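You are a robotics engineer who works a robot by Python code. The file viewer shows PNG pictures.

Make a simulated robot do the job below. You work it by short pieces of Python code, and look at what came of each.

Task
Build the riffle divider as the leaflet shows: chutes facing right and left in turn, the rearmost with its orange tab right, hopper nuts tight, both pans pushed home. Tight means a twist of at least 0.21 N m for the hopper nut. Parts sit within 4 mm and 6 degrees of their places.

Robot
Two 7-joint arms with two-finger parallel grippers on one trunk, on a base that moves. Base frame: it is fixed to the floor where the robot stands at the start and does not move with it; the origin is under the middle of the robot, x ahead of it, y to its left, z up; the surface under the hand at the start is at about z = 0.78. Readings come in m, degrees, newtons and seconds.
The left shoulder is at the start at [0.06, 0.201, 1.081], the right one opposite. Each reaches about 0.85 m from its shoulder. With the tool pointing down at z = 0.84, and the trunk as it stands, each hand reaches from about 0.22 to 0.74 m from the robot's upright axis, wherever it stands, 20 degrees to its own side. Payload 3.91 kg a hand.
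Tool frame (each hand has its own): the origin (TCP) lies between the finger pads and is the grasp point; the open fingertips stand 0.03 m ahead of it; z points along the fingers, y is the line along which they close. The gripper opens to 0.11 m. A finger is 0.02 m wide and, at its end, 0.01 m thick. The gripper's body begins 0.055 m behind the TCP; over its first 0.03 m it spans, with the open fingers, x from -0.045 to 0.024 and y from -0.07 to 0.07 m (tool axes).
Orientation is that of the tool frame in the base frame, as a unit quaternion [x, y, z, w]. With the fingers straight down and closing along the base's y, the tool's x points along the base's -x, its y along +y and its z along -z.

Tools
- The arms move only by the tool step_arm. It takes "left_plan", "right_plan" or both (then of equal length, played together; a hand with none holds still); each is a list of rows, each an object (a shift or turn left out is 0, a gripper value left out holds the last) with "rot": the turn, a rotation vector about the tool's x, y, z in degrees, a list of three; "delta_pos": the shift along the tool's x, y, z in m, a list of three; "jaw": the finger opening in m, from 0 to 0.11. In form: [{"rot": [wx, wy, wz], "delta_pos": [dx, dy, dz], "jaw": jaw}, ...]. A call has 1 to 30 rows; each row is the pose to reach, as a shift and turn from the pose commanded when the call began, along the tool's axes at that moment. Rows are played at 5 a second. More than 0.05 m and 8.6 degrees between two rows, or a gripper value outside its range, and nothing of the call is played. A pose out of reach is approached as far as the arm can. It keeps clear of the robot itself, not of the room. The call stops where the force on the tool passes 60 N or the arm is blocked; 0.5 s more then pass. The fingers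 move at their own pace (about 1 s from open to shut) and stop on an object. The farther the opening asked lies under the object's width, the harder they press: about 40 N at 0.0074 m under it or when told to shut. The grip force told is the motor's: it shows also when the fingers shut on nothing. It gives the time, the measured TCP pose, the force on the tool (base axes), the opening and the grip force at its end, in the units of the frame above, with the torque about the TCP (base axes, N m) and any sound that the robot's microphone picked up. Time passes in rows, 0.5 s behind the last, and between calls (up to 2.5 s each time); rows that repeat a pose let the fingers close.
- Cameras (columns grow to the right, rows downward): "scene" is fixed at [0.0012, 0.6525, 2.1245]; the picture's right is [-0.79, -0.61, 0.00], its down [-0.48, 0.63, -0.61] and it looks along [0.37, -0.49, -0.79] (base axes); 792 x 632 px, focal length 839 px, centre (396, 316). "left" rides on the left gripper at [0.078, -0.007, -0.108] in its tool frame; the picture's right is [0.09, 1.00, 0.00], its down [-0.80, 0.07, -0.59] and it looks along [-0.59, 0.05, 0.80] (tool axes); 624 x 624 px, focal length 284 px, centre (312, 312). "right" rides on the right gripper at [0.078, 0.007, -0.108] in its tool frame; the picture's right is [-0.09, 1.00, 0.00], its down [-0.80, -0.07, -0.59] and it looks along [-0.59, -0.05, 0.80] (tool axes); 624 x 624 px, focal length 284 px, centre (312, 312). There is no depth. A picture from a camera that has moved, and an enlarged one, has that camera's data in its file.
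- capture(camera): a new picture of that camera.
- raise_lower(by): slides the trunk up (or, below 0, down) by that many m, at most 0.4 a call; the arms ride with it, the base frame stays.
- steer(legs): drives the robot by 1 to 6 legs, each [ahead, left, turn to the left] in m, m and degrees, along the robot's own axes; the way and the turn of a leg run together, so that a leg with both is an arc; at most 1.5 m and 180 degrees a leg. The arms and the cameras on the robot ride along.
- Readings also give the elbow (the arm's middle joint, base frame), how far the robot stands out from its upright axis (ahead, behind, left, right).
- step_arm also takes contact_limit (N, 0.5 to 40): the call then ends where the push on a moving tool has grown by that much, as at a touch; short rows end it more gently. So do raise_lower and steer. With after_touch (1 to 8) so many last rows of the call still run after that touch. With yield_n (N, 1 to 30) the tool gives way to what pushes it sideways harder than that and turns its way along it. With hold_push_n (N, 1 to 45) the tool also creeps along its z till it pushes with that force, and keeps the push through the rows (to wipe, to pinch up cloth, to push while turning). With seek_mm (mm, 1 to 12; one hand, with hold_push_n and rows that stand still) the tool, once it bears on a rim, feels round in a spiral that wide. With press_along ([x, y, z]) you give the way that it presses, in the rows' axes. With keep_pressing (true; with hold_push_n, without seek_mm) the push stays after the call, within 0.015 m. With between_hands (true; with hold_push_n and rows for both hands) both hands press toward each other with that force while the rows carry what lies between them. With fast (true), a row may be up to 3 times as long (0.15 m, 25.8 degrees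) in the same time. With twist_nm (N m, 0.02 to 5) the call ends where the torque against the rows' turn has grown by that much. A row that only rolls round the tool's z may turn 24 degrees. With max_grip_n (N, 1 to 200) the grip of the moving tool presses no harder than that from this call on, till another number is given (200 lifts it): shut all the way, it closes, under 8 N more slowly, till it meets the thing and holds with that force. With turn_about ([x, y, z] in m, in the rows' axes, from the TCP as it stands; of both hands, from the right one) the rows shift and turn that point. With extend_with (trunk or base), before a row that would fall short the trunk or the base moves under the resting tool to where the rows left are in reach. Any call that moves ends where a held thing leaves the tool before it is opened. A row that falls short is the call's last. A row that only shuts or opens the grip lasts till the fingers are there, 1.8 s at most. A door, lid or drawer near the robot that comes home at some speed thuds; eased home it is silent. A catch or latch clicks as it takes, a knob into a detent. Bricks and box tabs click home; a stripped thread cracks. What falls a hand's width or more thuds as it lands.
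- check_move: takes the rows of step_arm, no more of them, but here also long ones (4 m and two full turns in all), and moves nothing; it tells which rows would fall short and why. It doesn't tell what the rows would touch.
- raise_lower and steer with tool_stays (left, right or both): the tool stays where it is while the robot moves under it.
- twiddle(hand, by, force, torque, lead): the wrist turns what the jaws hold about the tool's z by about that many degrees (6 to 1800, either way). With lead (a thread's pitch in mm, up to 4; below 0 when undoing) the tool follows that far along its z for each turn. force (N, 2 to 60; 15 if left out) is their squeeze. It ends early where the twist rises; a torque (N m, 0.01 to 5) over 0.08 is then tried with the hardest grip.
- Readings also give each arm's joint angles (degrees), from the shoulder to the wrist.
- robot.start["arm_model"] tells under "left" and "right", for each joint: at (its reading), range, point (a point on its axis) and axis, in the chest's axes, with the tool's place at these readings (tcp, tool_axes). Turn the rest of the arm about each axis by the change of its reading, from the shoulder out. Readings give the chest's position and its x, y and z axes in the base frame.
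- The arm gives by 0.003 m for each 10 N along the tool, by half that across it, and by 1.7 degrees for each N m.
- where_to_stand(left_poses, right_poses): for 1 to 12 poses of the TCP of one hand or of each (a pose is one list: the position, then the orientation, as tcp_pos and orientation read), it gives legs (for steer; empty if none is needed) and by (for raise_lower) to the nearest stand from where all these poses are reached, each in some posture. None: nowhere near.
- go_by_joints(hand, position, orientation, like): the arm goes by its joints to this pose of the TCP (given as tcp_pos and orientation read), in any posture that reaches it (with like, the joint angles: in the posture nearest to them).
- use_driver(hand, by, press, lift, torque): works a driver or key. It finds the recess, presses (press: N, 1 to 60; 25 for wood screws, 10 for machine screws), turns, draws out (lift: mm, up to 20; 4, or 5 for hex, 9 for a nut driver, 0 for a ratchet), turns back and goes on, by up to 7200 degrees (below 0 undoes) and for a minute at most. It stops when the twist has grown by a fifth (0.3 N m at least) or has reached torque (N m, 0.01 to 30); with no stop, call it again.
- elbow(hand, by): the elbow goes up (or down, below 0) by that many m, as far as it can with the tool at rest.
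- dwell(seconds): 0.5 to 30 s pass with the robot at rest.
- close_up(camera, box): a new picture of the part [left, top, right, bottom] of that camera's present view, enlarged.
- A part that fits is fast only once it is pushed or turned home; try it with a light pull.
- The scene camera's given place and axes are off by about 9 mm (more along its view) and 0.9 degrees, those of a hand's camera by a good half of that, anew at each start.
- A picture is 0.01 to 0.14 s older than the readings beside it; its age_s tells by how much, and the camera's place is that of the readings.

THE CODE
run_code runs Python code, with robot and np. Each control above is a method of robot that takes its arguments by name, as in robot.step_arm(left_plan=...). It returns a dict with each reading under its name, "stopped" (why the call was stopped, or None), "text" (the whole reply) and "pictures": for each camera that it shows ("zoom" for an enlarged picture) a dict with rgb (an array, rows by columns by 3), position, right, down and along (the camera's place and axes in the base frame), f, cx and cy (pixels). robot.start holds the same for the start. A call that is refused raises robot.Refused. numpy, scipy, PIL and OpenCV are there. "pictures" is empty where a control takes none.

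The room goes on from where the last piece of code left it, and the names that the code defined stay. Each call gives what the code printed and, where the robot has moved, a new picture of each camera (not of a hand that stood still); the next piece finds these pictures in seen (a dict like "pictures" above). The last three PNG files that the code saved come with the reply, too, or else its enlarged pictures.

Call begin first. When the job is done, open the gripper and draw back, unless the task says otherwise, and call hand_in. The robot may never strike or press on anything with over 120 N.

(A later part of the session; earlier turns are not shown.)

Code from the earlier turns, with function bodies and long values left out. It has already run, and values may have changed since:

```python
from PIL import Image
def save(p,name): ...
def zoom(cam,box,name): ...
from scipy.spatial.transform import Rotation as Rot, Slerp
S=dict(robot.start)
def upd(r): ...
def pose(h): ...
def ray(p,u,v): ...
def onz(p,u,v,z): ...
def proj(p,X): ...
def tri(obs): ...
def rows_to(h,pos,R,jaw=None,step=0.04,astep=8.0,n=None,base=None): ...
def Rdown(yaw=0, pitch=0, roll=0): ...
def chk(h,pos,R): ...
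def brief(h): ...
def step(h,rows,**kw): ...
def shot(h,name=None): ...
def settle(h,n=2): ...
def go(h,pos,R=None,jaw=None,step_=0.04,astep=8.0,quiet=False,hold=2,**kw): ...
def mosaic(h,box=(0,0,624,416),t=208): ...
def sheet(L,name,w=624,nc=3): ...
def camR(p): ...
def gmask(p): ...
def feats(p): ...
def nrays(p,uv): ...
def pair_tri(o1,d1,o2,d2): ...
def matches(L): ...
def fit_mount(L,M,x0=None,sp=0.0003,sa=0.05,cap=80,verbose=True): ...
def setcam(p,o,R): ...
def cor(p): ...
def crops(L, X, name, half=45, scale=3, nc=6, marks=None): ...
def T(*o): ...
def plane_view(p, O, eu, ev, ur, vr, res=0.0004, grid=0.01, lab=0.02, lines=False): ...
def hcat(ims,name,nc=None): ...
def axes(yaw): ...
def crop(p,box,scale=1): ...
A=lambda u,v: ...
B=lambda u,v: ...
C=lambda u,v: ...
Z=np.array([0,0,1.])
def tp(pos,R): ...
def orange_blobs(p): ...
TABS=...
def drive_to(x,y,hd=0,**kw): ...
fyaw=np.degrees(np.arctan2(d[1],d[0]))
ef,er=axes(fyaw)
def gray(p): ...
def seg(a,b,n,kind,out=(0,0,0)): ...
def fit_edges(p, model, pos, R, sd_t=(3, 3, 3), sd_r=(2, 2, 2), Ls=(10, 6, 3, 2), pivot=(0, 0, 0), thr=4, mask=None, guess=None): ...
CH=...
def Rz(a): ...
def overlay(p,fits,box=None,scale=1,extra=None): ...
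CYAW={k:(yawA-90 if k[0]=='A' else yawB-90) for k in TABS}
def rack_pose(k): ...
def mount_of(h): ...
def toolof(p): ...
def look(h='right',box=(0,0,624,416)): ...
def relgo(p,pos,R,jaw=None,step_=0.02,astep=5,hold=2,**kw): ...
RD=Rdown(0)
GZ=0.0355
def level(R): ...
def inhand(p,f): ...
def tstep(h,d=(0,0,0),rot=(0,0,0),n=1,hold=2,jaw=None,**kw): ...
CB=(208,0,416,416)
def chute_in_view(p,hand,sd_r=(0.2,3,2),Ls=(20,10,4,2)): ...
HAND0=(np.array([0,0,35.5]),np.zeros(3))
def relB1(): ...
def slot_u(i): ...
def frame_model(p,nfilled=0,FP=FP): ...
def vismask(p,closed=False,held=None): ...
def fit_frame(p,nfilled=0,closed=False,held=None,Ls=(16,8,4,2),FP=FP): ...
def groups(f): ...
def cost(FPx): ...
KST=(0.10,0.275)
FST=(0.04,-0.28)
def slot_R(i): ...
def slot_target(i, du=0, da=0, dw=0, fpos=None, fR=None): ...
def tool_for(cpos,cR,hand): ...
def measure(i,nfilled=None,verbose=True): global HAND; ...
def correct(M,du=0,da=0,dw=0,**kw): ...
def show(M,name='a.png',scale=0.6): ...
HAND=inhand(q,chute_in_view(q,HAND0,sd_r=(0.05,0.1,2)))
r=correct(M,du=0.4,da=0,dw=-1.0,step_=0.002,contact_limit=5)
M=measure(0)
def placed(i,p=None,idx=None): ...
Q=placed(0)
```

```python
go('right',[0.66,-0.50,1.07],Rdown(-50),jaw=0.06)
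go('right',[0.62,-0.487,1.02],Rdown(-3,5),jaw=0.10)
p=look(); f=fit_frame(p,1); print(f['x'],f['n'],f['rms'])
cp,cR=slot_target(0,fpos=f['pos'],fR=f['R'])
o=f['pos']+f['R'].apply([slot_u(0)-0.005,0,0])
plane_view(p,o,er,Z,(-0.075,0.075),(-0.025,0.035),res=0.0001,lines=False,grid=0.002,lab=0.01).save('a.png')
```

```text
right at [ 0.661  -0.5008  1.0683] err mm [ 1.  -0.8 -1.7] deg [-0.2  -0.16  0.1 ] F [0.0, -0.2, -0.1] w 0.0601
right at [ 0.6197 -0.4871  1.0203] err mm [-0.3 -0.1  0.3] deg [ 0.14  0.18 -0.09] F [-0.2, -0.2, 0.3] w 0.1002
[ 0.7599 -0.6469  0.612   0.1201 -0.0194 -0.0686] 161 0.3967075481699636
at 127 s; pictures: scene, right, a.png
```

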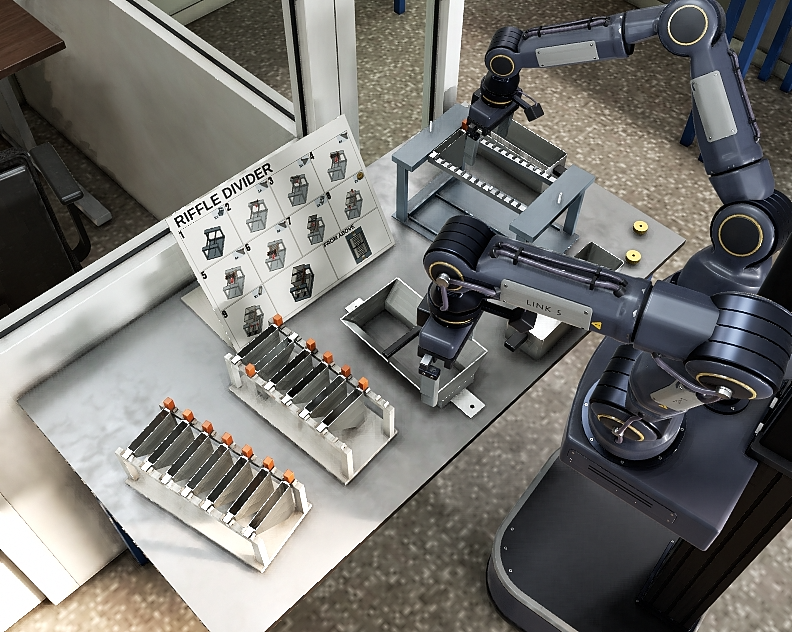

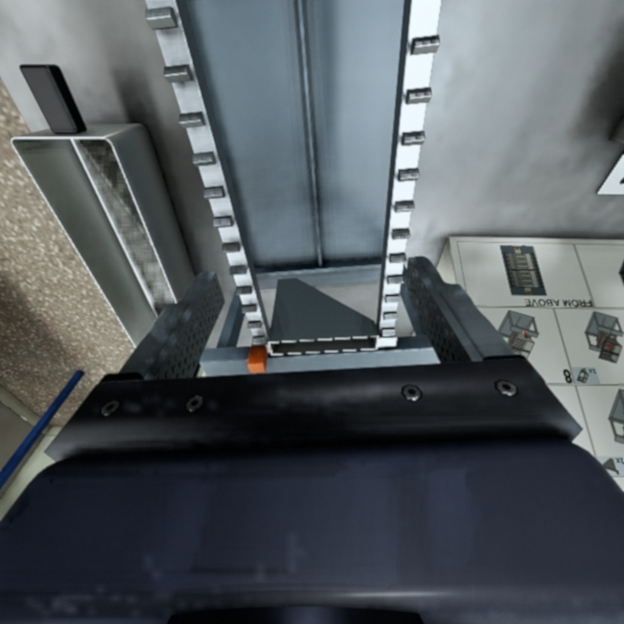

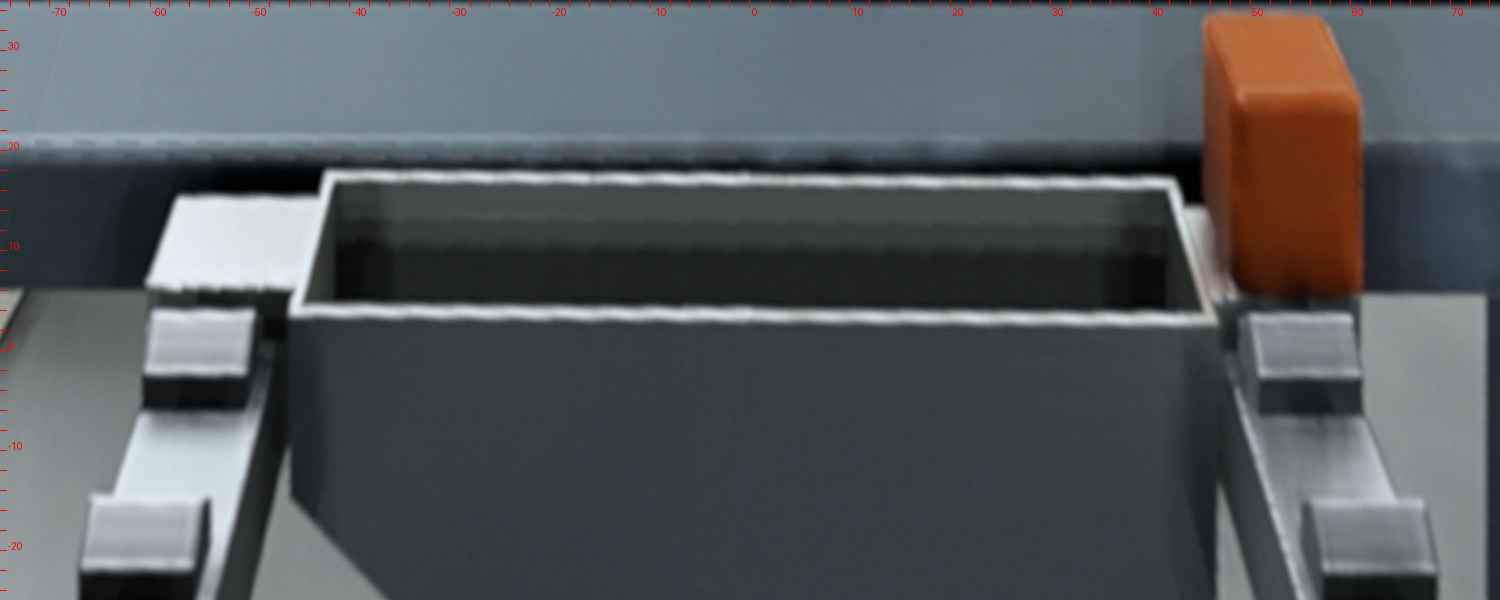

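```python
class Abort(Exception): pass
def need(c,msg):
    if not c: raise Abort(msg)
def yaw_now(h='right'):
    a=(pose(h)[1]*RD.inv()).apply([1,0,0]); return np.degrees(np.arctan2(a[1],a[0]))
def gq(pos,yaw,jaw=None,h='right',**kw):
    # move with the wrist passing through yaw 0 when the turn is large
    y0=yaw_now(h)
    if abs(yaw-y0)>100:
        r=go(h,(pose(h)[0]+np.asarray(pos))/2,Rdown((y0+yaw)/2),jaw=jaw,quiet=True,hold=0,**kw); need(not r['stopped'],'stop in turn')
    r=go(h,pos,Rdown(yaw),jaw=jaw,quiet=True,**kw); need(not r['stopped'],'stop in go: %s'%r['stopped'])
    need(np.linalg.norm(pose(h)[0]-pos)<0.008,'off target %s'%(pose(h)[0]-pos))
def drv(st):
    for _ in range(2):
        r=drive_to(*st); need(not r['stopped'],'drive stopped')
        if np.linalg.norm(np.array(S['robot x, y, heading'][:2])-st[:2])<0.025: break
def pick(k):
    global HAND
    p0=pose('right')[0]
    gq([p0[0],p0[1],max(p0[2],1.09)],yaw_now())
    gq([0.50,-0.48,1.14],CYAW[k],jaw=0.026)
    drv(KST)
    gq([*TABS[k],1.04],CYAW[k]); gq([*TABS[k],0.965],CYAW[k])
    p=look(box=CB); f=fit_edges(p,CH,*rack_pose(k),sd_t=(3,3,3),sd_r=(0.05,0.1,2),Ls=(24,10,4,2))
    print(k,'rack fit',np.round(f['x'],1),f['n'],round(f['rms'],2)); need(f['n']>50 and f['rms']<1.0 and np.abs(f['x'][:3]).max()<6,'rack fit')
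    r=relgo(p,f['pos']+f['R'].apply([0.054,0,GZ]),level(f['R'])*RD,contact_limit=5); need(not r['stopped'],'touch on the way down')
    p=look(box=CB); c=chute_in_view(p,HAND0,sd_r=(0.05,0.1,2)); h=inhand(p,c); need(c['n']>50 and c['rms']<1.0,'grasp fit')
    if np.abs(h[0]-HAND0[0]).max()>1.3:
        tstep('right',(h[0]-HAND0[0])*1e-3*0.8)
    tstep('right',jaw=0.0,hold=6); need(0.009<S['right_width']<0.013,'width')
    r=tstep('right',(0,0,-0.025),n=5,contact_limit=6); need(not r['stopped'],'caught on lift')
    tstep('right',(0.003,0,-0.015),hold=0); r=tstep('right',(0.001,0,-0.075),n=4); need(not r['stopped'],'lift')
    p=look(box=CB); c=chute_in_view(p,HAND0,sd_r=(0.05,0.1,2)); HAND=inhand(p,c); c2=chute_in_view(p,HAND)
    print('  before',np.round(h[0],1),'in hand',np.round(HAND[0],1),np.round(HAND[1],2),c['n'],round(c['rms'],2),'free pitch',round(inhand(p,c2)[1][1],1),'w',S['right_width'])
    need(c['n']>50 and c['rms']<1.0 and np.abs(HAND[0]-HAND0[0]).max()<3.5,'hand fit')
def to_frame(i,du=-0.008):
    yw=fyaw+(-90 if i%2==0 else 90)
    p0=pose('right')[0]; gq([p0[0]-0.02,p0[1],1.10],yaw_now()); gq([0.57,0.07,1.15],yaw_now()); gq([0.57,0.07,1.15],yw)
    drv(FST)
    tp_,tR=tool_for(*slot_target(i,du,-0.005,0.125),HAND)
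    gq([min(tp_[0],0.62),tp_[1],1.14],yw); gq(tp_,yw)
def okM(M): need(M['c']['n']>45 and M['c']['rms']<1.1 and M['f']['n']>40 and M['f']['rms']<1.1 and np.abs(M['f']['x'][:3]).max()<6,'fit at frame')
def place(i):
    global M,Q
    M=measure(i,verbose=False); okM(M)
    r=correct(M,du=-7,da=-5,dw=103); M=measure(i,verbose=False); okM(M); need(abs(M['du']+7)<3.5 and abs(M['da']+5)<3,'hover')
    r=correct(M,du=-6,da=-4,dw=36,contact_limit=4); need(not r['stopped'],'touch while lowering'); M=measure(i); okM(M)
    r=correct(M,du=-2.5,da=0,dw=30,contact_limit=4); need(not r['stopped'],'touch while centring'); M=measure(i,verbose=False); okM(M)
    r=correct(M,du=-0.6+0.4*(M['du']+2.5),da=0.3*M['da'],dw=13,contact_limit=4); need(not r['stopped'],'touch at 13'); M=measure(i); okM(M)
    if abs(M['du'])>1.6 or abs(M['da'])>1.6:
        correct(M,du=0.35*M['du'],da=0.35*M['da'],dw=12,contact_limit=4); M=measure(i); okM(M)
    r=correct(M,du=0.35*M['du'],da=0.35*M['da'],dw=-0.5,step_=0.002,contact_limit=5); M=measure(i); okM(M)
    need(M['dw']<3.0 and abs(M['du'])<1.5,'not seated')
    tstep('right',jaw=0.021,hold=5)
    r=tstep('right',(0,0,-0.05),n=4,contact_limit=5); need(not r['stopped'],'caught on retreat')
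    Q=placed(i); show(Q,scale=0.5)
Image.new('RGB',(8,8)).save('a.png')
pick('B1'); to_frame(1); place(1)
```

```text
base [0.1047, 0.2843, -0.4] stop None t 135.4
B1 rack fit [-2.   0.5  0.  -0.  -0.  -0.5] 68 0.24
  before [-0.9 -0.9 35. ] in hand [-1.3  0.  34.3] [ 0.   -0.07  0.38] 64 0.48 free pitch -1.9 w 0.011
base [0.0404, -0.281, -0.3] stop None t 157.2
slot 1: du -5.73 da -4.31 dw 34.17 rot(a,b,w) [0.13 0.35 0.07] | hand [-1.3 -0.  33.8] [ 0.   -0.07  0.06] n55 rms0.47 | frame [-1.1  1.7  1.7  0.  -0.1 -0. ] n116 rms0.48 F [-0.4, -0.2, -1.4]
slot 1: du -1.00 da -0.35 dw 13.21 rot(a,b,w) [-0.07  0.21  0.1 ] | hand [-1.4  0.  33.9] [ 0.   -0.05  0.1 ] n58 rms0.59 | frame [-0.7  2.3  1.3 -0.  -0.1  0.1] n87 rms0.36 F [0.6, 0.0, -0.4]
!! stopped in row 8 (right hand): the force on the tool changed by as much as was asked; the commanded pose now lies on the row's line, as far along as the tool got
slot 1: du 0.57 da 0.02 dw 2.71 rot(a,b,w) [ 0.14  0.13 -0.08] | hand [-1.4 -0.  33.9] [ 0.   -0.11 -0.05] n58 rms0.40 | frame [-0.2  1.6  1.2 -0.1  0.   0. ] n78 rms0.36 F [-1.4, 0.6, -0.6]
  seated 1: du 0.43 dv 0.14 dw 2.71 rot [ 0.    0.16 -0.  ] n63 rms0.28 | frame [-0.7  0.3  0.4  0.  -0.1  0. ] n127 rms0.48
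at 173 s; pictures: scene, right, left, a.png
```

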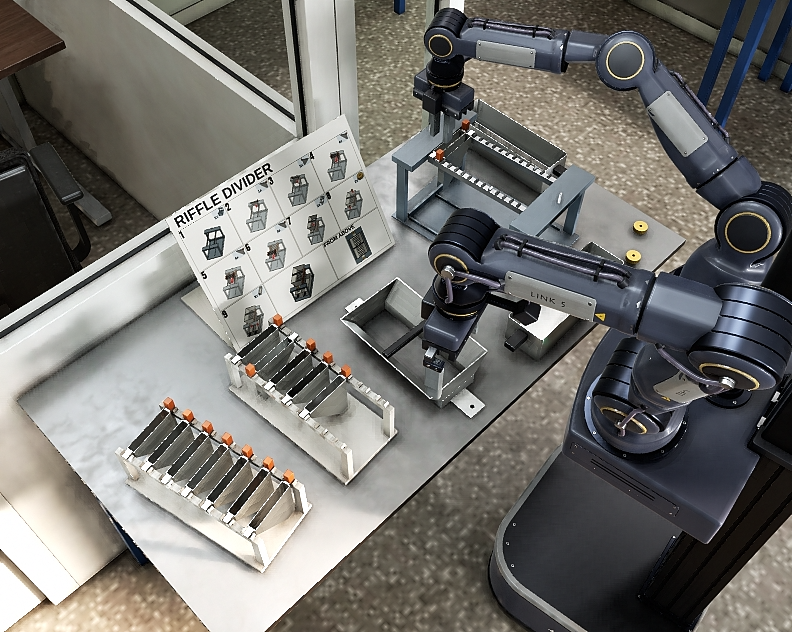

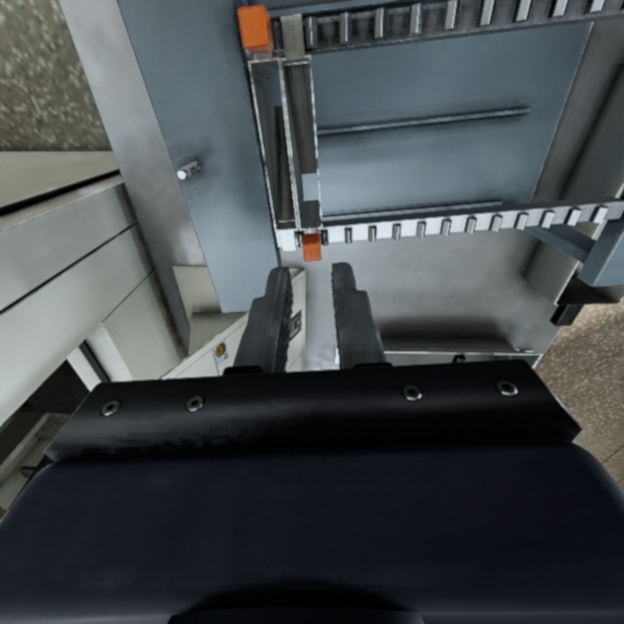

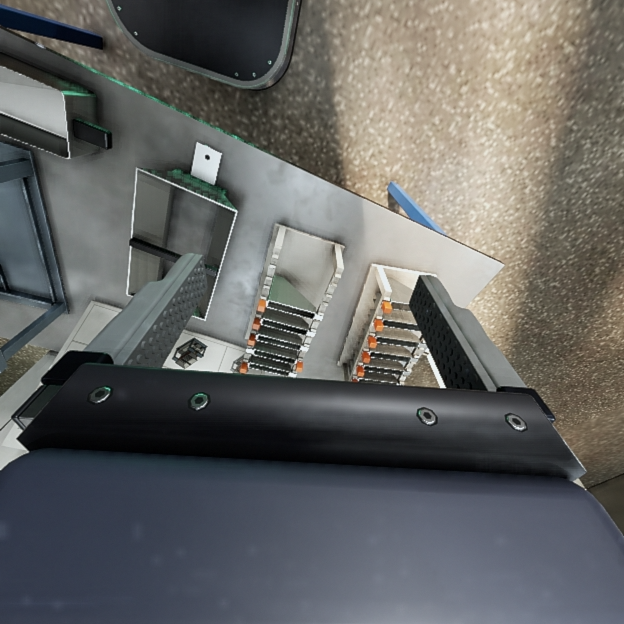

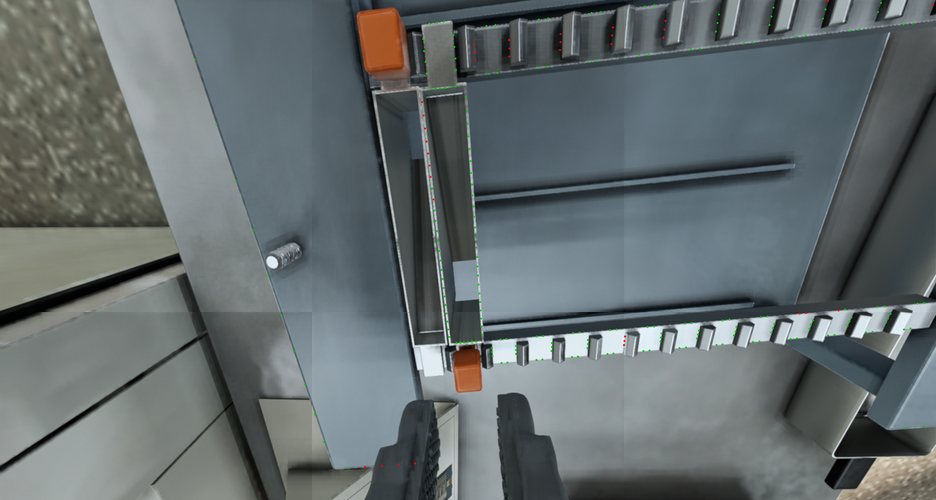

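```python
def place(i):
    global M,Q
    M=measure(i,verbose=False); okM(M)
    r=correct(M,du=-7,da=-5,dw=103); M=measure(i,verbose=False); okM(M); need(abs(M['du']+7)<3.5 and abs(M['da']+5)<3,'hover')
    r=correct(M,du=-6,da=-4,dw=36,contact_limit=4); need(not r['stopped'],'touch while lowering'); M=measure(i,verbose=False); okM(M)
    r=correct(M,du=-2.5,da=0,dw=31,contact_limit=4); need(not r['stopped'],'touch while centring'); M=measure(i,verbose=False); okM(M)
    r=correct(M,du=-0.6+0.4*(M['du']+2.5),da=0.3*M['da'],dw=14,contact_limit=4); need(not r['stopped'],'touch at 14'); M=measure(i); okM(M)
    if abs(M['du'])>1.6 or abs(M['da'])>1.6:
        correct(M,du=0.35*M['du'],da=0.35*M['da'],dw=13,contact_limit=4); M=measure(i); okM(M)
    r=correct(M,du=0.35*M['du'],da=0.35*M['da'],dw=0.5,step_=0.002,contact_limit=5); M=measure(i); okM(M)
    need(M['dw']<3.6 and abs(M['du'])<1.5,'not seated')
    release(i)
def release(i):
    global Q
    tstep('right',jaw=0.021,hold=5)
    r=tstep('right',(0,0,-0.05),n=4,contact_limit=5); need(not r['stopped'],'caught on retreat')
    Q=placed(i); show(Q,scale=0.5)
for k,i in [('B2',2),('B3',3)]:
    pick(k); to_frame(i); place(i)
```

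```text
base [0.0975, 0.2775, 0.5] stop None t 183.3
B2 rack fit [-1.2 -2.7 -1.8  0.  -0.  -0.5] 67 0.22
  before [-1.4 -0.7 34.4] in hand [-1.3  0.1 35.3] [ 0.   -0.07  0.46] 64 0.5 free pitch -1.9 w 0.0109
base [0.0341, -0.2723, 0.9] stop None t 200.8
slot 2: du -0.73 da -0.40 dw 13.65 rot(a,b,w) [ 0.17  0.14 -0.18] | hand [-1.3  0.1 35.3] [ 0.   -0.11  0.22] n65 rms0.78 | frame [-0.9  1.2  0.7 -0.  -0.1 -0. ] n125 rms0.49 F [0.1, -0.4, 0.0]
slot 2: du -0.12 da 0.13 dw 2.13 rot(a,b,w) [-0.19 -0.02 -0.11] | hand [-1.3  0.2 35.2] [ 0.   -0.08  0.3 ] n65 rms0.78 | frame [-1.5  1.   0.5 -0.1 -0.  -0.1] n117 rms0.56 F [-0.7, 0.4, 2.4]
  seated 2: du -0.23 dv -0.20 dw 2.54 rot [-0.    0.42 -0.13] n71 rms0.54 | frame [-1.9  0.5  0.6  0.  -0.1  0. ] n153 rms0.45
base [0.11, 0.2727, -0.6] stop None t 221.9
B3 rack fit [-1.2 -0.9  0.4  0.  -0.  -0.5] 71 0.23
  before [ 0.6 -0.3 35.2] in hand [ 1.1 -0.  34.7] [ 0.   -0.07  0.26] 63 0.49 free pitch -2.3 w 0.011
base [0.0407, -0.2853, 0.0] stop None t 243.0
slot 3: du -0.13 da -0.28 dw 13.77 rot(a,b,w) [0.21 0.04 0.07] | hand [ 1.1  0.  34.3] [ 0.   -0.08  0.04] n58 rms0.89 | frame [0.6 1.  0.7 0.1 0.1 0. ] n86 rms0.44 F [-0.9, 0.3, -0.9]
slot 3: du -0.20 da 0.07 dw 2.56 rot(a,b,w) [ 0.13 -0.01  0.1 ] | hand [ 1.1  0.  34.4] [ 0.   -0.06  0.05] n58 rms0.51 | frame [ 0.3  1.1  2.   0.   0.1 -0.1] n77 rms0.32 F [-0.6, -0.4, 3.1]
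  seated 3: du -0.04 dv 0.22 dw 2.82 rot [ 0.    0.13 -0.03] n71 rms0.33 | frame [-1.   0.5  0.6  0.   0.  -0. ] n114 rms0.55
at 259 s; pictures: scene, right, left, a.png
```

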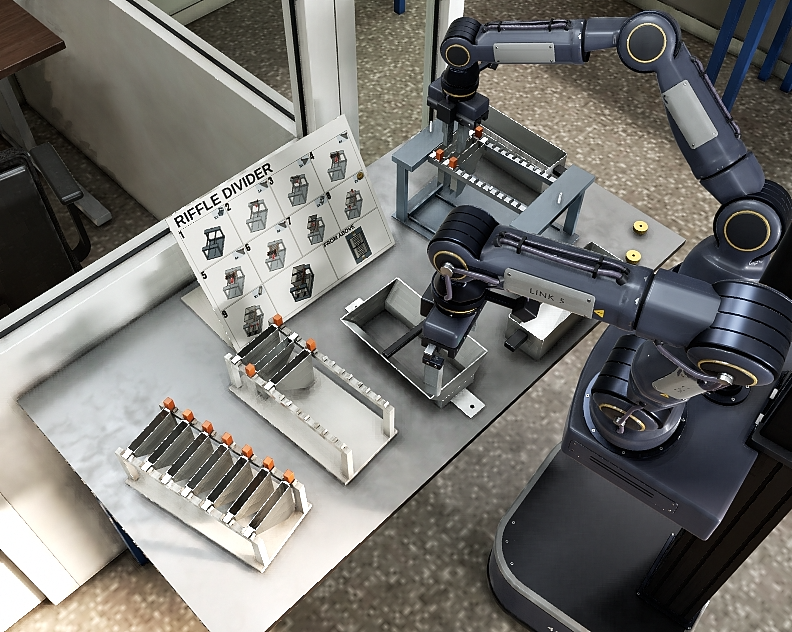

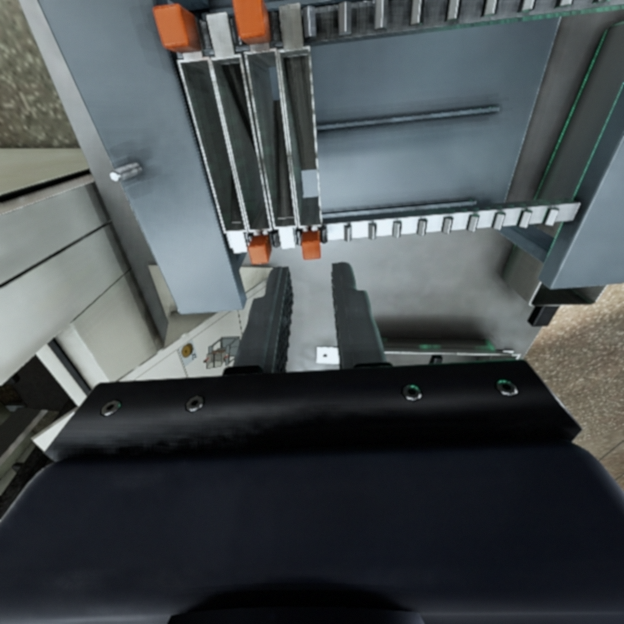

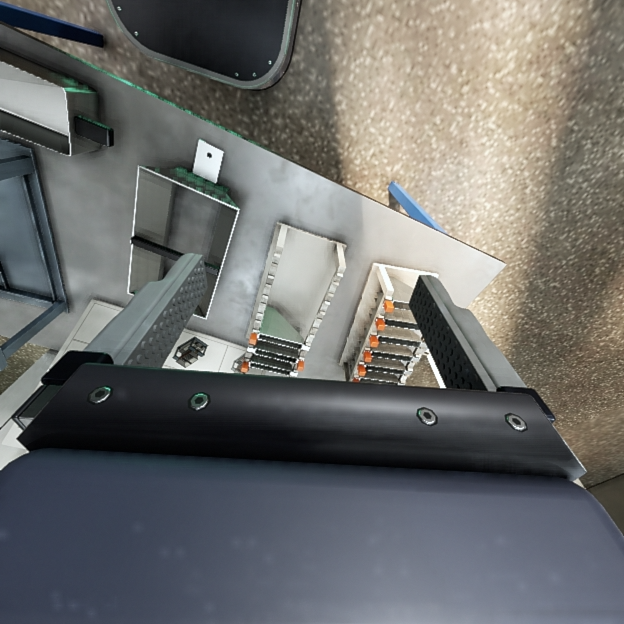

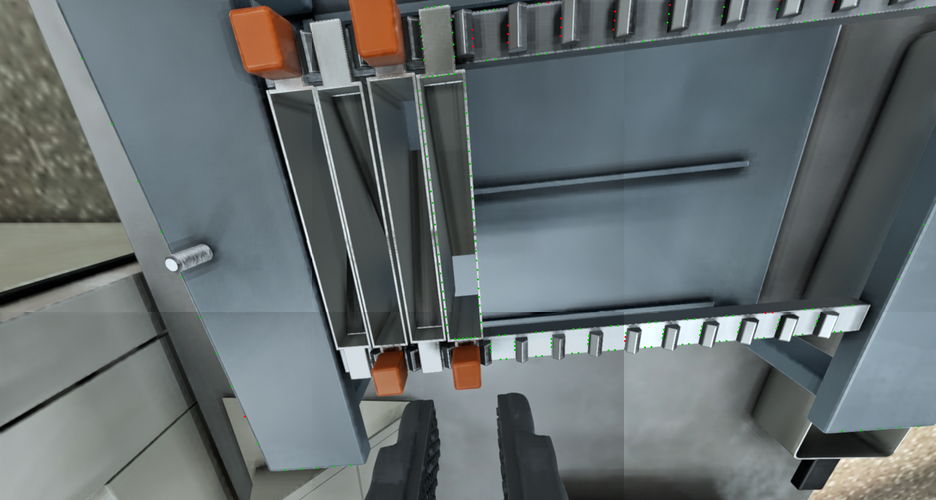

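```python
for k,i in [('B4',4),('B5',5),('B6',6)]:
    pick(k); to_frame(i); place(i)
```

```text
base [0.105, 0.2759, -0.5] stop None t 268.4
B4 rack fit [-2.5 -2.5 -0.  -0.  -0.  -0.5] 67 0.23
  before [-1.8 -0.7 35.3] in hand [ 0.3  0.  35. ] [ 0.   -0.08 -0.5 ] 63 0.57 free pitch -2.7 w 0.0109
base [0.0413, -0.2813, -0.6] stop None t 285.2
slot 4: du -1.87 da 0.04 dw 14.33 rot(a,b,w) [ 0.16  0.12 -0.11] | hand [ 0.3  0.1 35. ] [ 0.   -0.11 -0.29] n63 rms0.84 | frame [-1.6  0.2  1.  -0.  -0.1  0. ] n112 rms0.52 F [0.6, -1.1, -0.6]
slot 4: du 0.46 da -0.63 dw 13.07 rot(a,b,w) [-0.11  0.14  0.25] | hand [ 0.3  0.1 35. ] [ 0.   -0.12 -0.28] n64 rms0.78 | frame [-1.6 -0.7  1.8  0.  -0.1  0.1] n118 rms0.43 F [0.3, 0.1, -0.6]
slot 4: du 0.11 da 0.90 dw 2.65 rot(a,b,w) [0.12 0.14 0.25] | hand [ 0.3  0.1 35. ] [ 0.   -0.14 -0.23] n64 rms0.82 | frame [-1.8 -0.7  0.9 -0.   0.1  0.1] n99 rms0.47 F [-0.8, -0.7, 3.8]
  seated 4: du -0.04 dv -0.95 dw 2.57 rot [-0.    0.11  0.23] n71 rms0.46 | frame [-1.6  1.6 -0.5 -0.1  0.   0. ] n149 rms0.57
base [0.091, 0.2746, 0.1] stop None t 311.7
B5 rack fit [ 0.7 -1.8 -5.5 -0.   0.1 -0.3] 68 0.87
Traceback (most recent call last):
  File "code38", line 3, in <module>
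    pick(k); to_frame(i); place(i)
    ~~~~^^^
  File "code36", line 28, in pick
    p=look(box=CB); c=chute_in_view(p,HAND0,sd_r=(0.05,0.1,2)); h=inhand(p,c); need(c['n']>50 and c['rms']<1.0,'grasp fit')
                                                                               ~~~~^^^^^^^^^^^^^^^^^^^^^^^^^^^^^^^^^^^^^^^^
  File "code36", line 4, in need
    if not c: raise Abort(msg)
              ^^^^^^^^^^^^^^^^
Abort: grasp fit
at 317 s; pictures: scene, right, left, a.png
```

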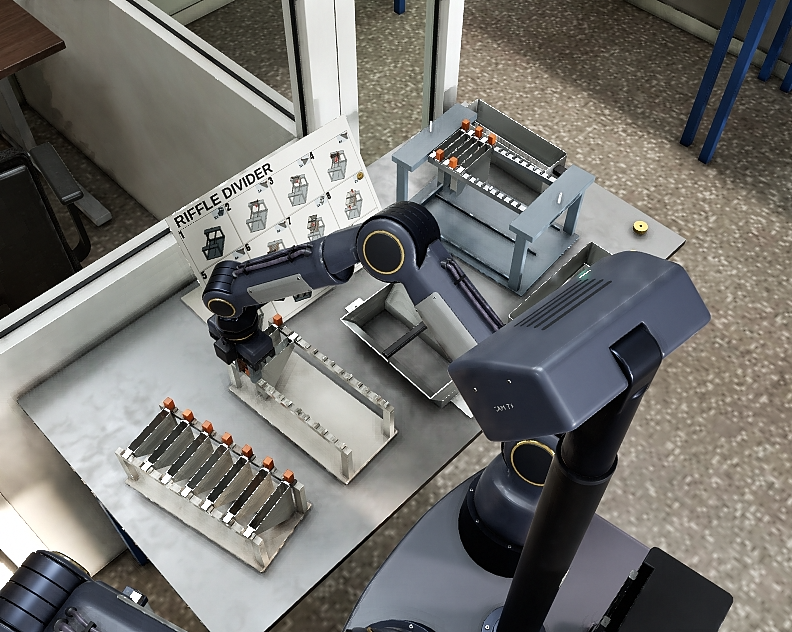

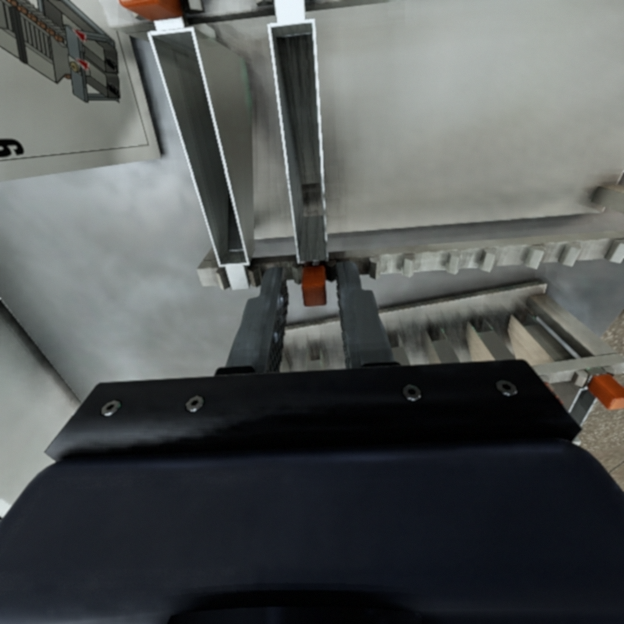

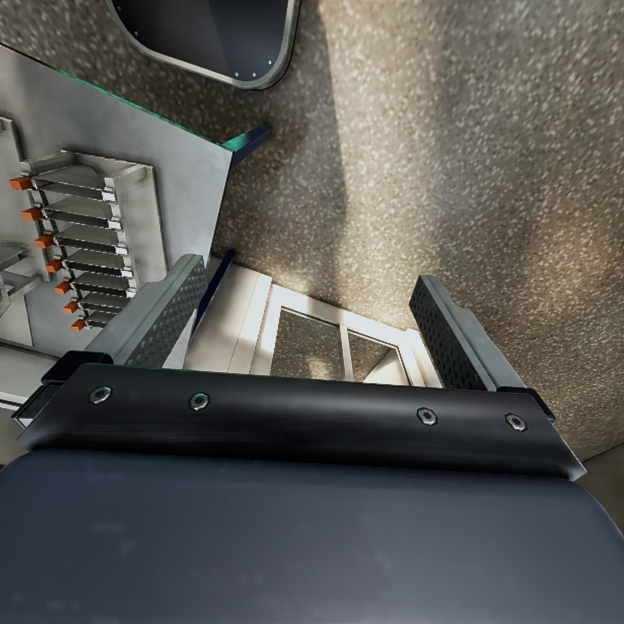

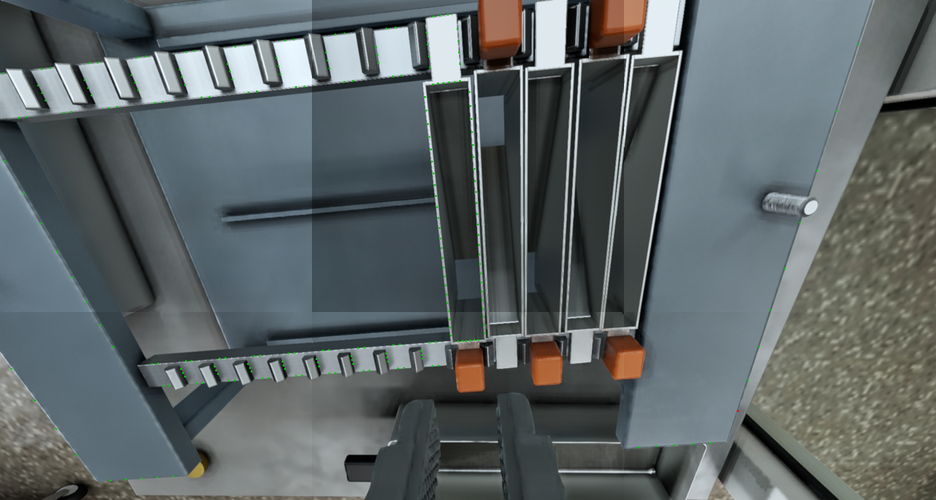

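```python
def best_fit(p,pos,R,sd_r=(0.05,0.1,2),pivot=(0,0,0)):
    best=None
    for da in (0,-2.5,2.5):
        for dw in (0,-3,3):
            f=fit_edges(p,CH,pos,R,sd_t=(4,4,4),sd_r=sd_r,Ls=(20,10,4,2),pivot=pivot,guess=[da,0,dw,0,0,0])
            f['score']=np.sum(np.where(f['ok'],np.minimum(f['r']**2,2),2))
            if best is None or f['score']<best['score']: best=f
    return best
def chute_in_view2(p,hand):
    pt,Rt=toolof(p); R=Rt*RD.inv()*Rot.from_rotvec(hand[1],degrees=True)
    return best_fit(p,pt+Rt.apply(hand[0]*1e-3)-R.apply([0.054,0,0]),R,pivot=(0.054,0,0))
def pick_go(k):
    p0=pose('right')[0]
    gq([p0[0],p0[1],max(p0[2],1.09)],yaw_now())
    gq([0.50,-0.48,1.14],CYAW[k],jaw=0.026)
    drv(KST)
    gq([*TABS[k],1.04],CYAW[k]); gq([*TABS[k],0.965],CYAW[k])
    p=look(box=CB); f=best_fit(p,*rack_pose(k))
    print(k,'rack fit',np.round(f['x'],1),f['n'],round(f['rms'],2)); need(f['n']>55 and f['rms']<0.7 and np.abs(f['x'][:2]).max()<6 and abs(f['x'][2])<3.5,'rack fit')
    r=relgo(p,f['pos']+f['R'].apply([0.054,0,GZ]),level(f['R'])*RD,contact_limit=5); need(not r['stopped'],'touch on the way down')
def pick_grab():
    global HAND
    for _ in range(3):
        p=look(box=CB); c=chute_in_view2(p,HAND0); h=inhand(p,c); need(c['n']>50 and c['rms']<1.0,'grasp fit')
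        if np.abs(h[0]-HAND0[0]).max()<1.4: break
        print('  adjust',np.round(h[0],1),c['n'],round(c['rms'],2)); tstep('right',(h[0]-HAND0[0])*1e-3*0.8)
    tstep('right',jaw=0.0,hold=6); need(0.009<S['right_width']<0.013,'width')
    r=tstep('right',(0,0,-0.025),n=5,contact_limit=6); need(not r['stopped'],'caught on lift')
    tstep('right',(0.003,0,-0.015),hold=0); r=tstep('right',(0.001,0,-0.075),n=4); need(not r['stopped'],'lift')
    p=look(box=CB); c=chute_in_view2(p,HAND0); HAND=inhand(p,c)
    print('  before',np.round(h[0],1),'in hand',np.round(HAND[0],1),np.round(HAND[1],2),c['n'],round(c['rms'],2),'w',S['right_width'])
    need(c['n']>50 and c['rms']<1.0 and np.abs(HAND[0]-HAND0[0]).max()<3.5,'hand fit')
def pick(k): pick_go(k); pick_grab()
brief('right')
p=look(box=CB); c=chute_in_view2(p,HAND0); print(inhand(p,c),c['n'],c['rms']); overlay(p,[c],(0,0,624,1000),0.6).save('a.png')
```

```text
right p [0.684  0.1508 0.9175] F [0.4, -0.3, 0.1] T [-0.01, 0.02, 0.01] w 0.0261 g 0.0 stop None
(array([ 1.5878,  1.6549, 28.5176]), array([ 0.0002, -0.0099, -0.186 ])) 58 0.4121012697543494
at 317 s; pictures: a.png
```

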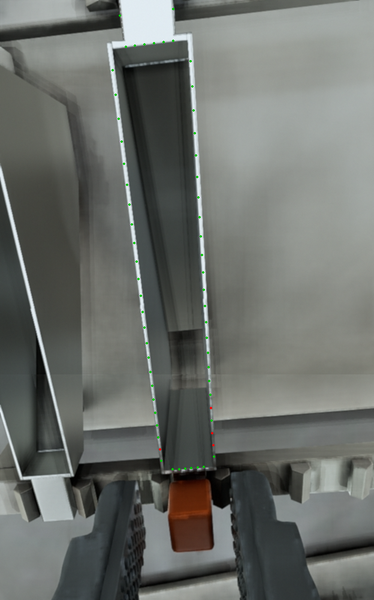

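```python
tstep('right',(0,0,-0.007),n=2)
pick_grab(); to_frame(5); place(5)
pick('B6'); to_frame(6); place(6)
```

```text
adjust [ 1.9  1.2 36.4] 60 0.36
  before [ 0.3  0.9 35.3] in hand [-0.1  0.2 35.7] [ 0.   -0.05 -0.48] 53 0.43 w 0.0111
base [0.0459, -0.2687, -0.2] stop None t 330.4
slot 5: du -1.25 da 0.03 dw 13.31 rot(a,b,w) [ 0.07 -0.19 -0.19] | hand [-0.1  0.1 35.3] [ 0.   -0.05 -0.34] n63 rms0.53 | frame [1.9 0.8 1.9 0.1 0.1 0.4] n81 rms0.66 F [0.7, -0.2, -1.2]
slot 5: du -0.26 da -0.80 dw 2.82 rot(a,b,w) [-0.19  0.39  0.21] | hand [-0.1  0.  35.3] [ 0.   -0.04 -0.32] n64 rms0.49 | frame [1.1 0.3 1.5 0.2 0.1 0.1] n72 rms0.59 F [0.1, 0.4, 1.9]
  seated 5: du -0.27 dv -0.77 dw 2.85 rot [-0.    0.11  0.19] n70 rms0.37 | frame [0.7 0.8 0.8 0.1 0.  0. ] n121 rms0.80
base [0.0985, 0.2763, -0.1] stop None t 354.8
B6 rack fit [ 0.2  2.2 -1.  -0.  -0.  -0.7] 11 0.09
Traceback (most recent call last):
  File "code40", line 4, in <module>
    pick('B6'); to_frame(6); place(6)
    ~~~~^^^^^^
  File "code39", line 34, in pick
    def pick(k): pick_go(k); pick_grab()
                 ~~~~~~~^^^
  File "code39", line 20, in pick_go
    print(k,'rack fit',np.round(f['x'],1),f['n'],round(f['rms'],2)); need(f['n']>55 and f['rms']<0.7 and np.abs(f['x'][:2]).max()<6 and abs(f['x'][2])<3.5,'rack fit')
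                                                                     ~~~~^^^^^^^^^^^^^^^^^^^^^^^^^^^^^^^^^^^^^^^^^^^^^^^^^^^^^^^^^^^^^^^^^^^^^^^^^^^^^^^^^^^^^^^^^^^^^
  File "code36", line 4, in need
    if not c: raise Abort(msg)
              ^^^^^^^^^^^^^^^^
Abort: rack fit
at 357 s; pictures: scene, right, left, a.png
```

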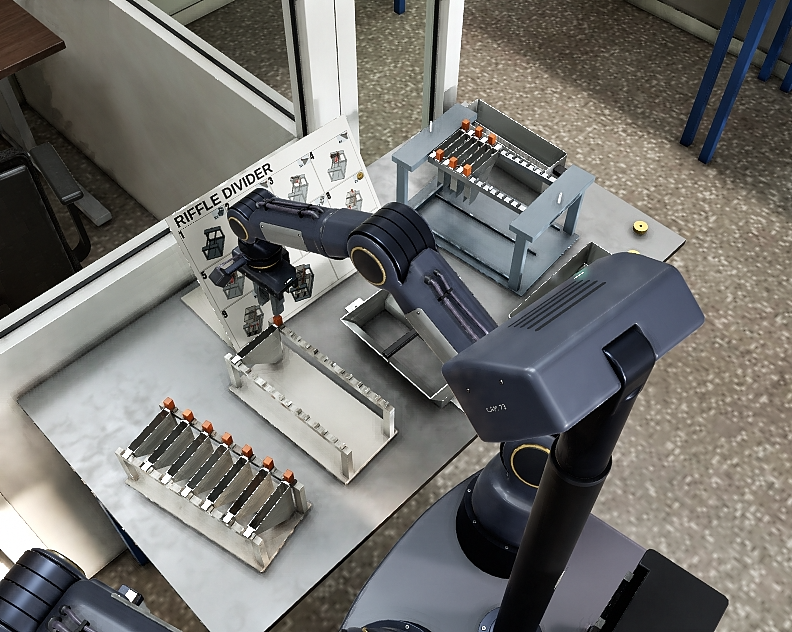

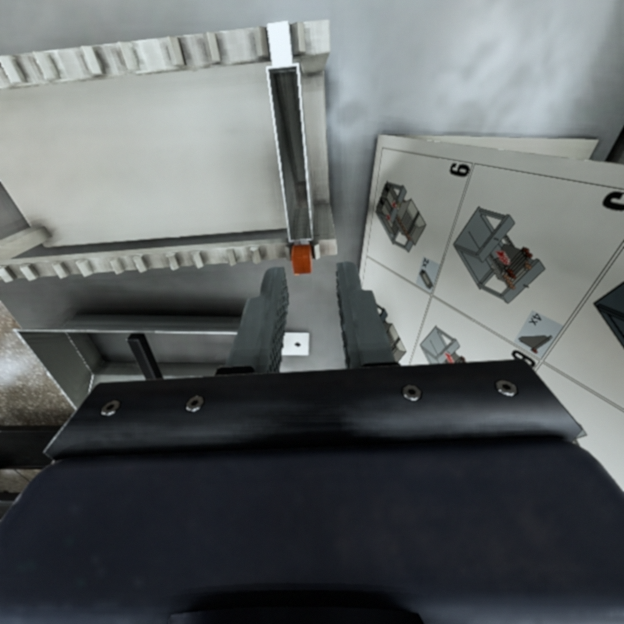

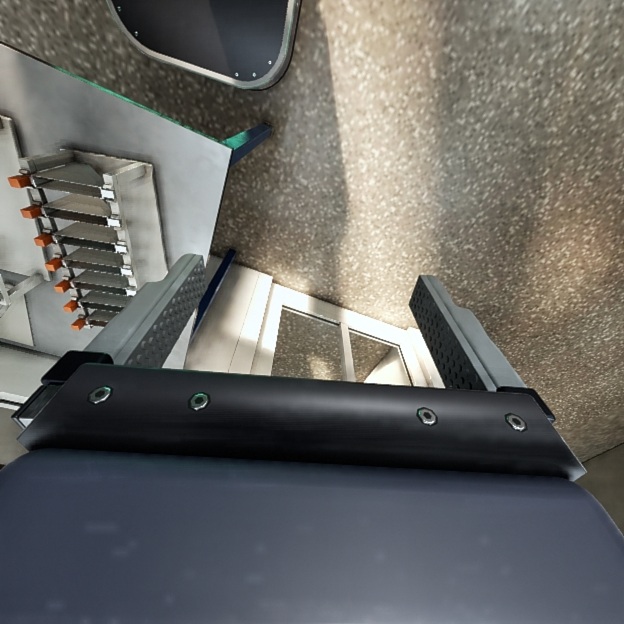

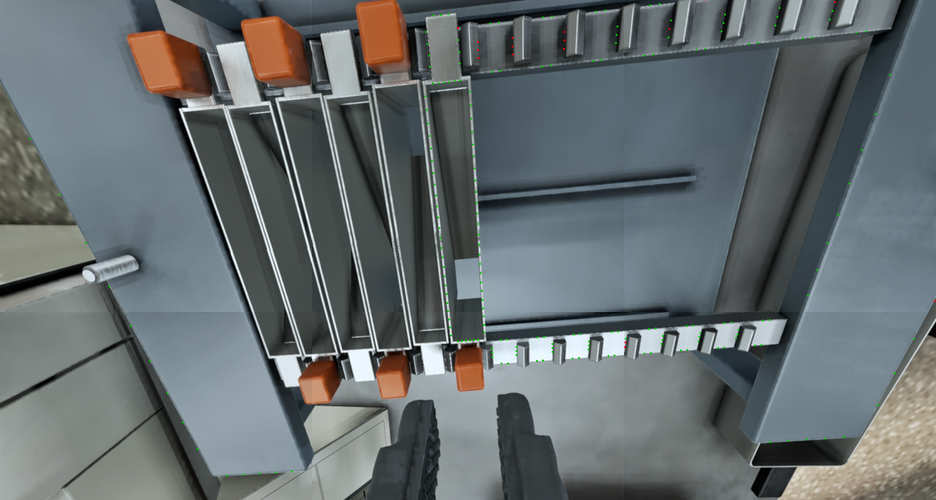

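```python
def best_fit(p,pos,R,sd_r=(0.05,0.1,2),pivot=(0,0,0),dbs=(0,)):
    best=None
    for db in dbs:
      for da in (0,-2.5,2.5):
        for dw in (0,-3,3):
            f=fit_edges(p,CH,pos,R,sd_t=(4,4,4),sd_r=sd_r,Ls=(20,10,4,2),pivot=pivot,guess=[da,db,dw,0,0,0])
            f['score']=np.sum(np.where(f['ok'],np.minimum(f['r']**2,2),2))
            if best is None or f['score']<best['score']: best=f
    return best
def pick_down(k):
    p=look(box=CB); f=best_fit(p,*rack_pose(k),dbs=(0,-5,5))
    print(k,'rack fit',np.round(f['x'],1),f['n'],round(f['rms'],2)); need(f['n']>55 and f['rms']<0.7 and np.abs(f['x'][:2]).max()<9 and abs(f['x'][2])<3.5,'rack fit')
    if np.abs(f['x'][:2]).max()>3:
        relgo(p,f['pos']+f['R'].apply([0.054,0,GZ+0.03]),level(f['R'])*RD); p=look(box=CB); f=best_fit(p,f['pos'],f['R']); need(f['n']>55 and f['rms']<0.7,'rack fit 2')
    r=relgo(p,f['pos']+f['R'].apply([0.054,0,GZ]),level(f['R'])*RD,contact_limit=5); need(not r['stopped'],'touch on the way down')
def pick_go(k):
    p0=pose('right')[0]
    gq([p0[0],p0[1],max(p0[2],1.09)],yaw_now())
    gq([0.50,-0.48,1.14],CYAW[k],jaw=0.026)
    drv(KST)
    gq([*TABS[k],1.04],CYAW[k]); gq([*TABS[k],0.965],CYAW[k]); pick_down(k)
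pick_down('B6'); pick_grab(); to_frame(6); place(6)
pick('A0'); to_frame(7); place(7)
```

```text
B6 rack fit [ 0.1 -4.5 -1.1  0.  -0.  -0.5] 71 0.22
  before [ 1.   0.2 36.1] in hand [ 1.4  0.1 36.5] [ 0.   -0.07 -0.04] 61 0.55 w 0.0109
base [0.0377, -0.2848, -0.2] stop None t 371.9
slot 6: du -0.95 da -0.23 dw 13.12 rot(a,b,w) [-0.11 -0.33  0.  ] | hand [ 1.4  0.1 36.5] [ 0.   -0.09 -0.1 ] n62 rms0.75 | frame [-1.2  0.4  1.5 -0.1 -0.   0.1] n101 rms0.59 F [0.0, 0.0, -0.2]
slot 6: du -0.53 da -0.33 dw 2.73 rot(a,b,w) [-0.14  0.38 -0.  ] | hand [ 1.4  0.1 36.5] [ 0.   -0.1  -0.09] n63 rms0.82 | frame [-1.3  0.6  0.8 -0.  -0.   0.1] n96 rms0.60 F [0.4, -1.3, -0.4]
  seated 6: du -0.70 dv 0.73 dw 2.45 rot [-0.   -0.25 -0.03] n71 rms0.45 | frame [-0.7  0.6  0.5 -0.   0.1  0.1] n116 rms0.65
base [0.1008, 0.2771, 0.1] stop None t 392.5
A0 rack fit [ 2.5 -0.3 -0.9 -0.  -0.  -0.2] 70 0.3
  before [ 0.8 -0.3 35.8] in hand [ 0.9  0.2 36.5] [ 0.   -0.06 -0.04] 62 0.53 w 0.0108
base [0.0376, -0.2761, 0.5] stop None t 415.5
slot 7: du -0.40 da -0.91 dw 14.18 rot(a,b,w) [ 0.01 -0.02  0.14] | hand [ 0.9  0.  36.3] [ 0.   -0.06 -0.15] n64 rms0.71 | frame [ 1.8  1.7  0.1 -0.1  0.1  0. ] n72 rms0.96 F [-0.1, -1.0, -0.8]
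!! stopped in row 8 (right hand): the force on the tool changed by as much as was asked; the commanded pose now lies on the row's line, as far along as the tool got
slot 7: du -0.10 da 0.99 dw 2.64 rot(a,b,w) [ 0.11 -0.12 -0.11] | hand [ 0.9  0.1 36.3] [ 0.   -0.04 -0.09] n64 rms0.42 | frame [ 0.3  2.2  1.4 -0.1 -0.  -0.2] n57 rms0.64 F [-0.7, 0.3, 0.0]
  seated 7: du -0.61 dv 0.01 dw 3.39 rot [-0.    0.03 -0.28] n56 rms0.40 | frame [2.  1.1 0.2 0.2 0.1 0.1] n86 rms0.66
at 430 s; pictures: scene, right, left, a.png
```

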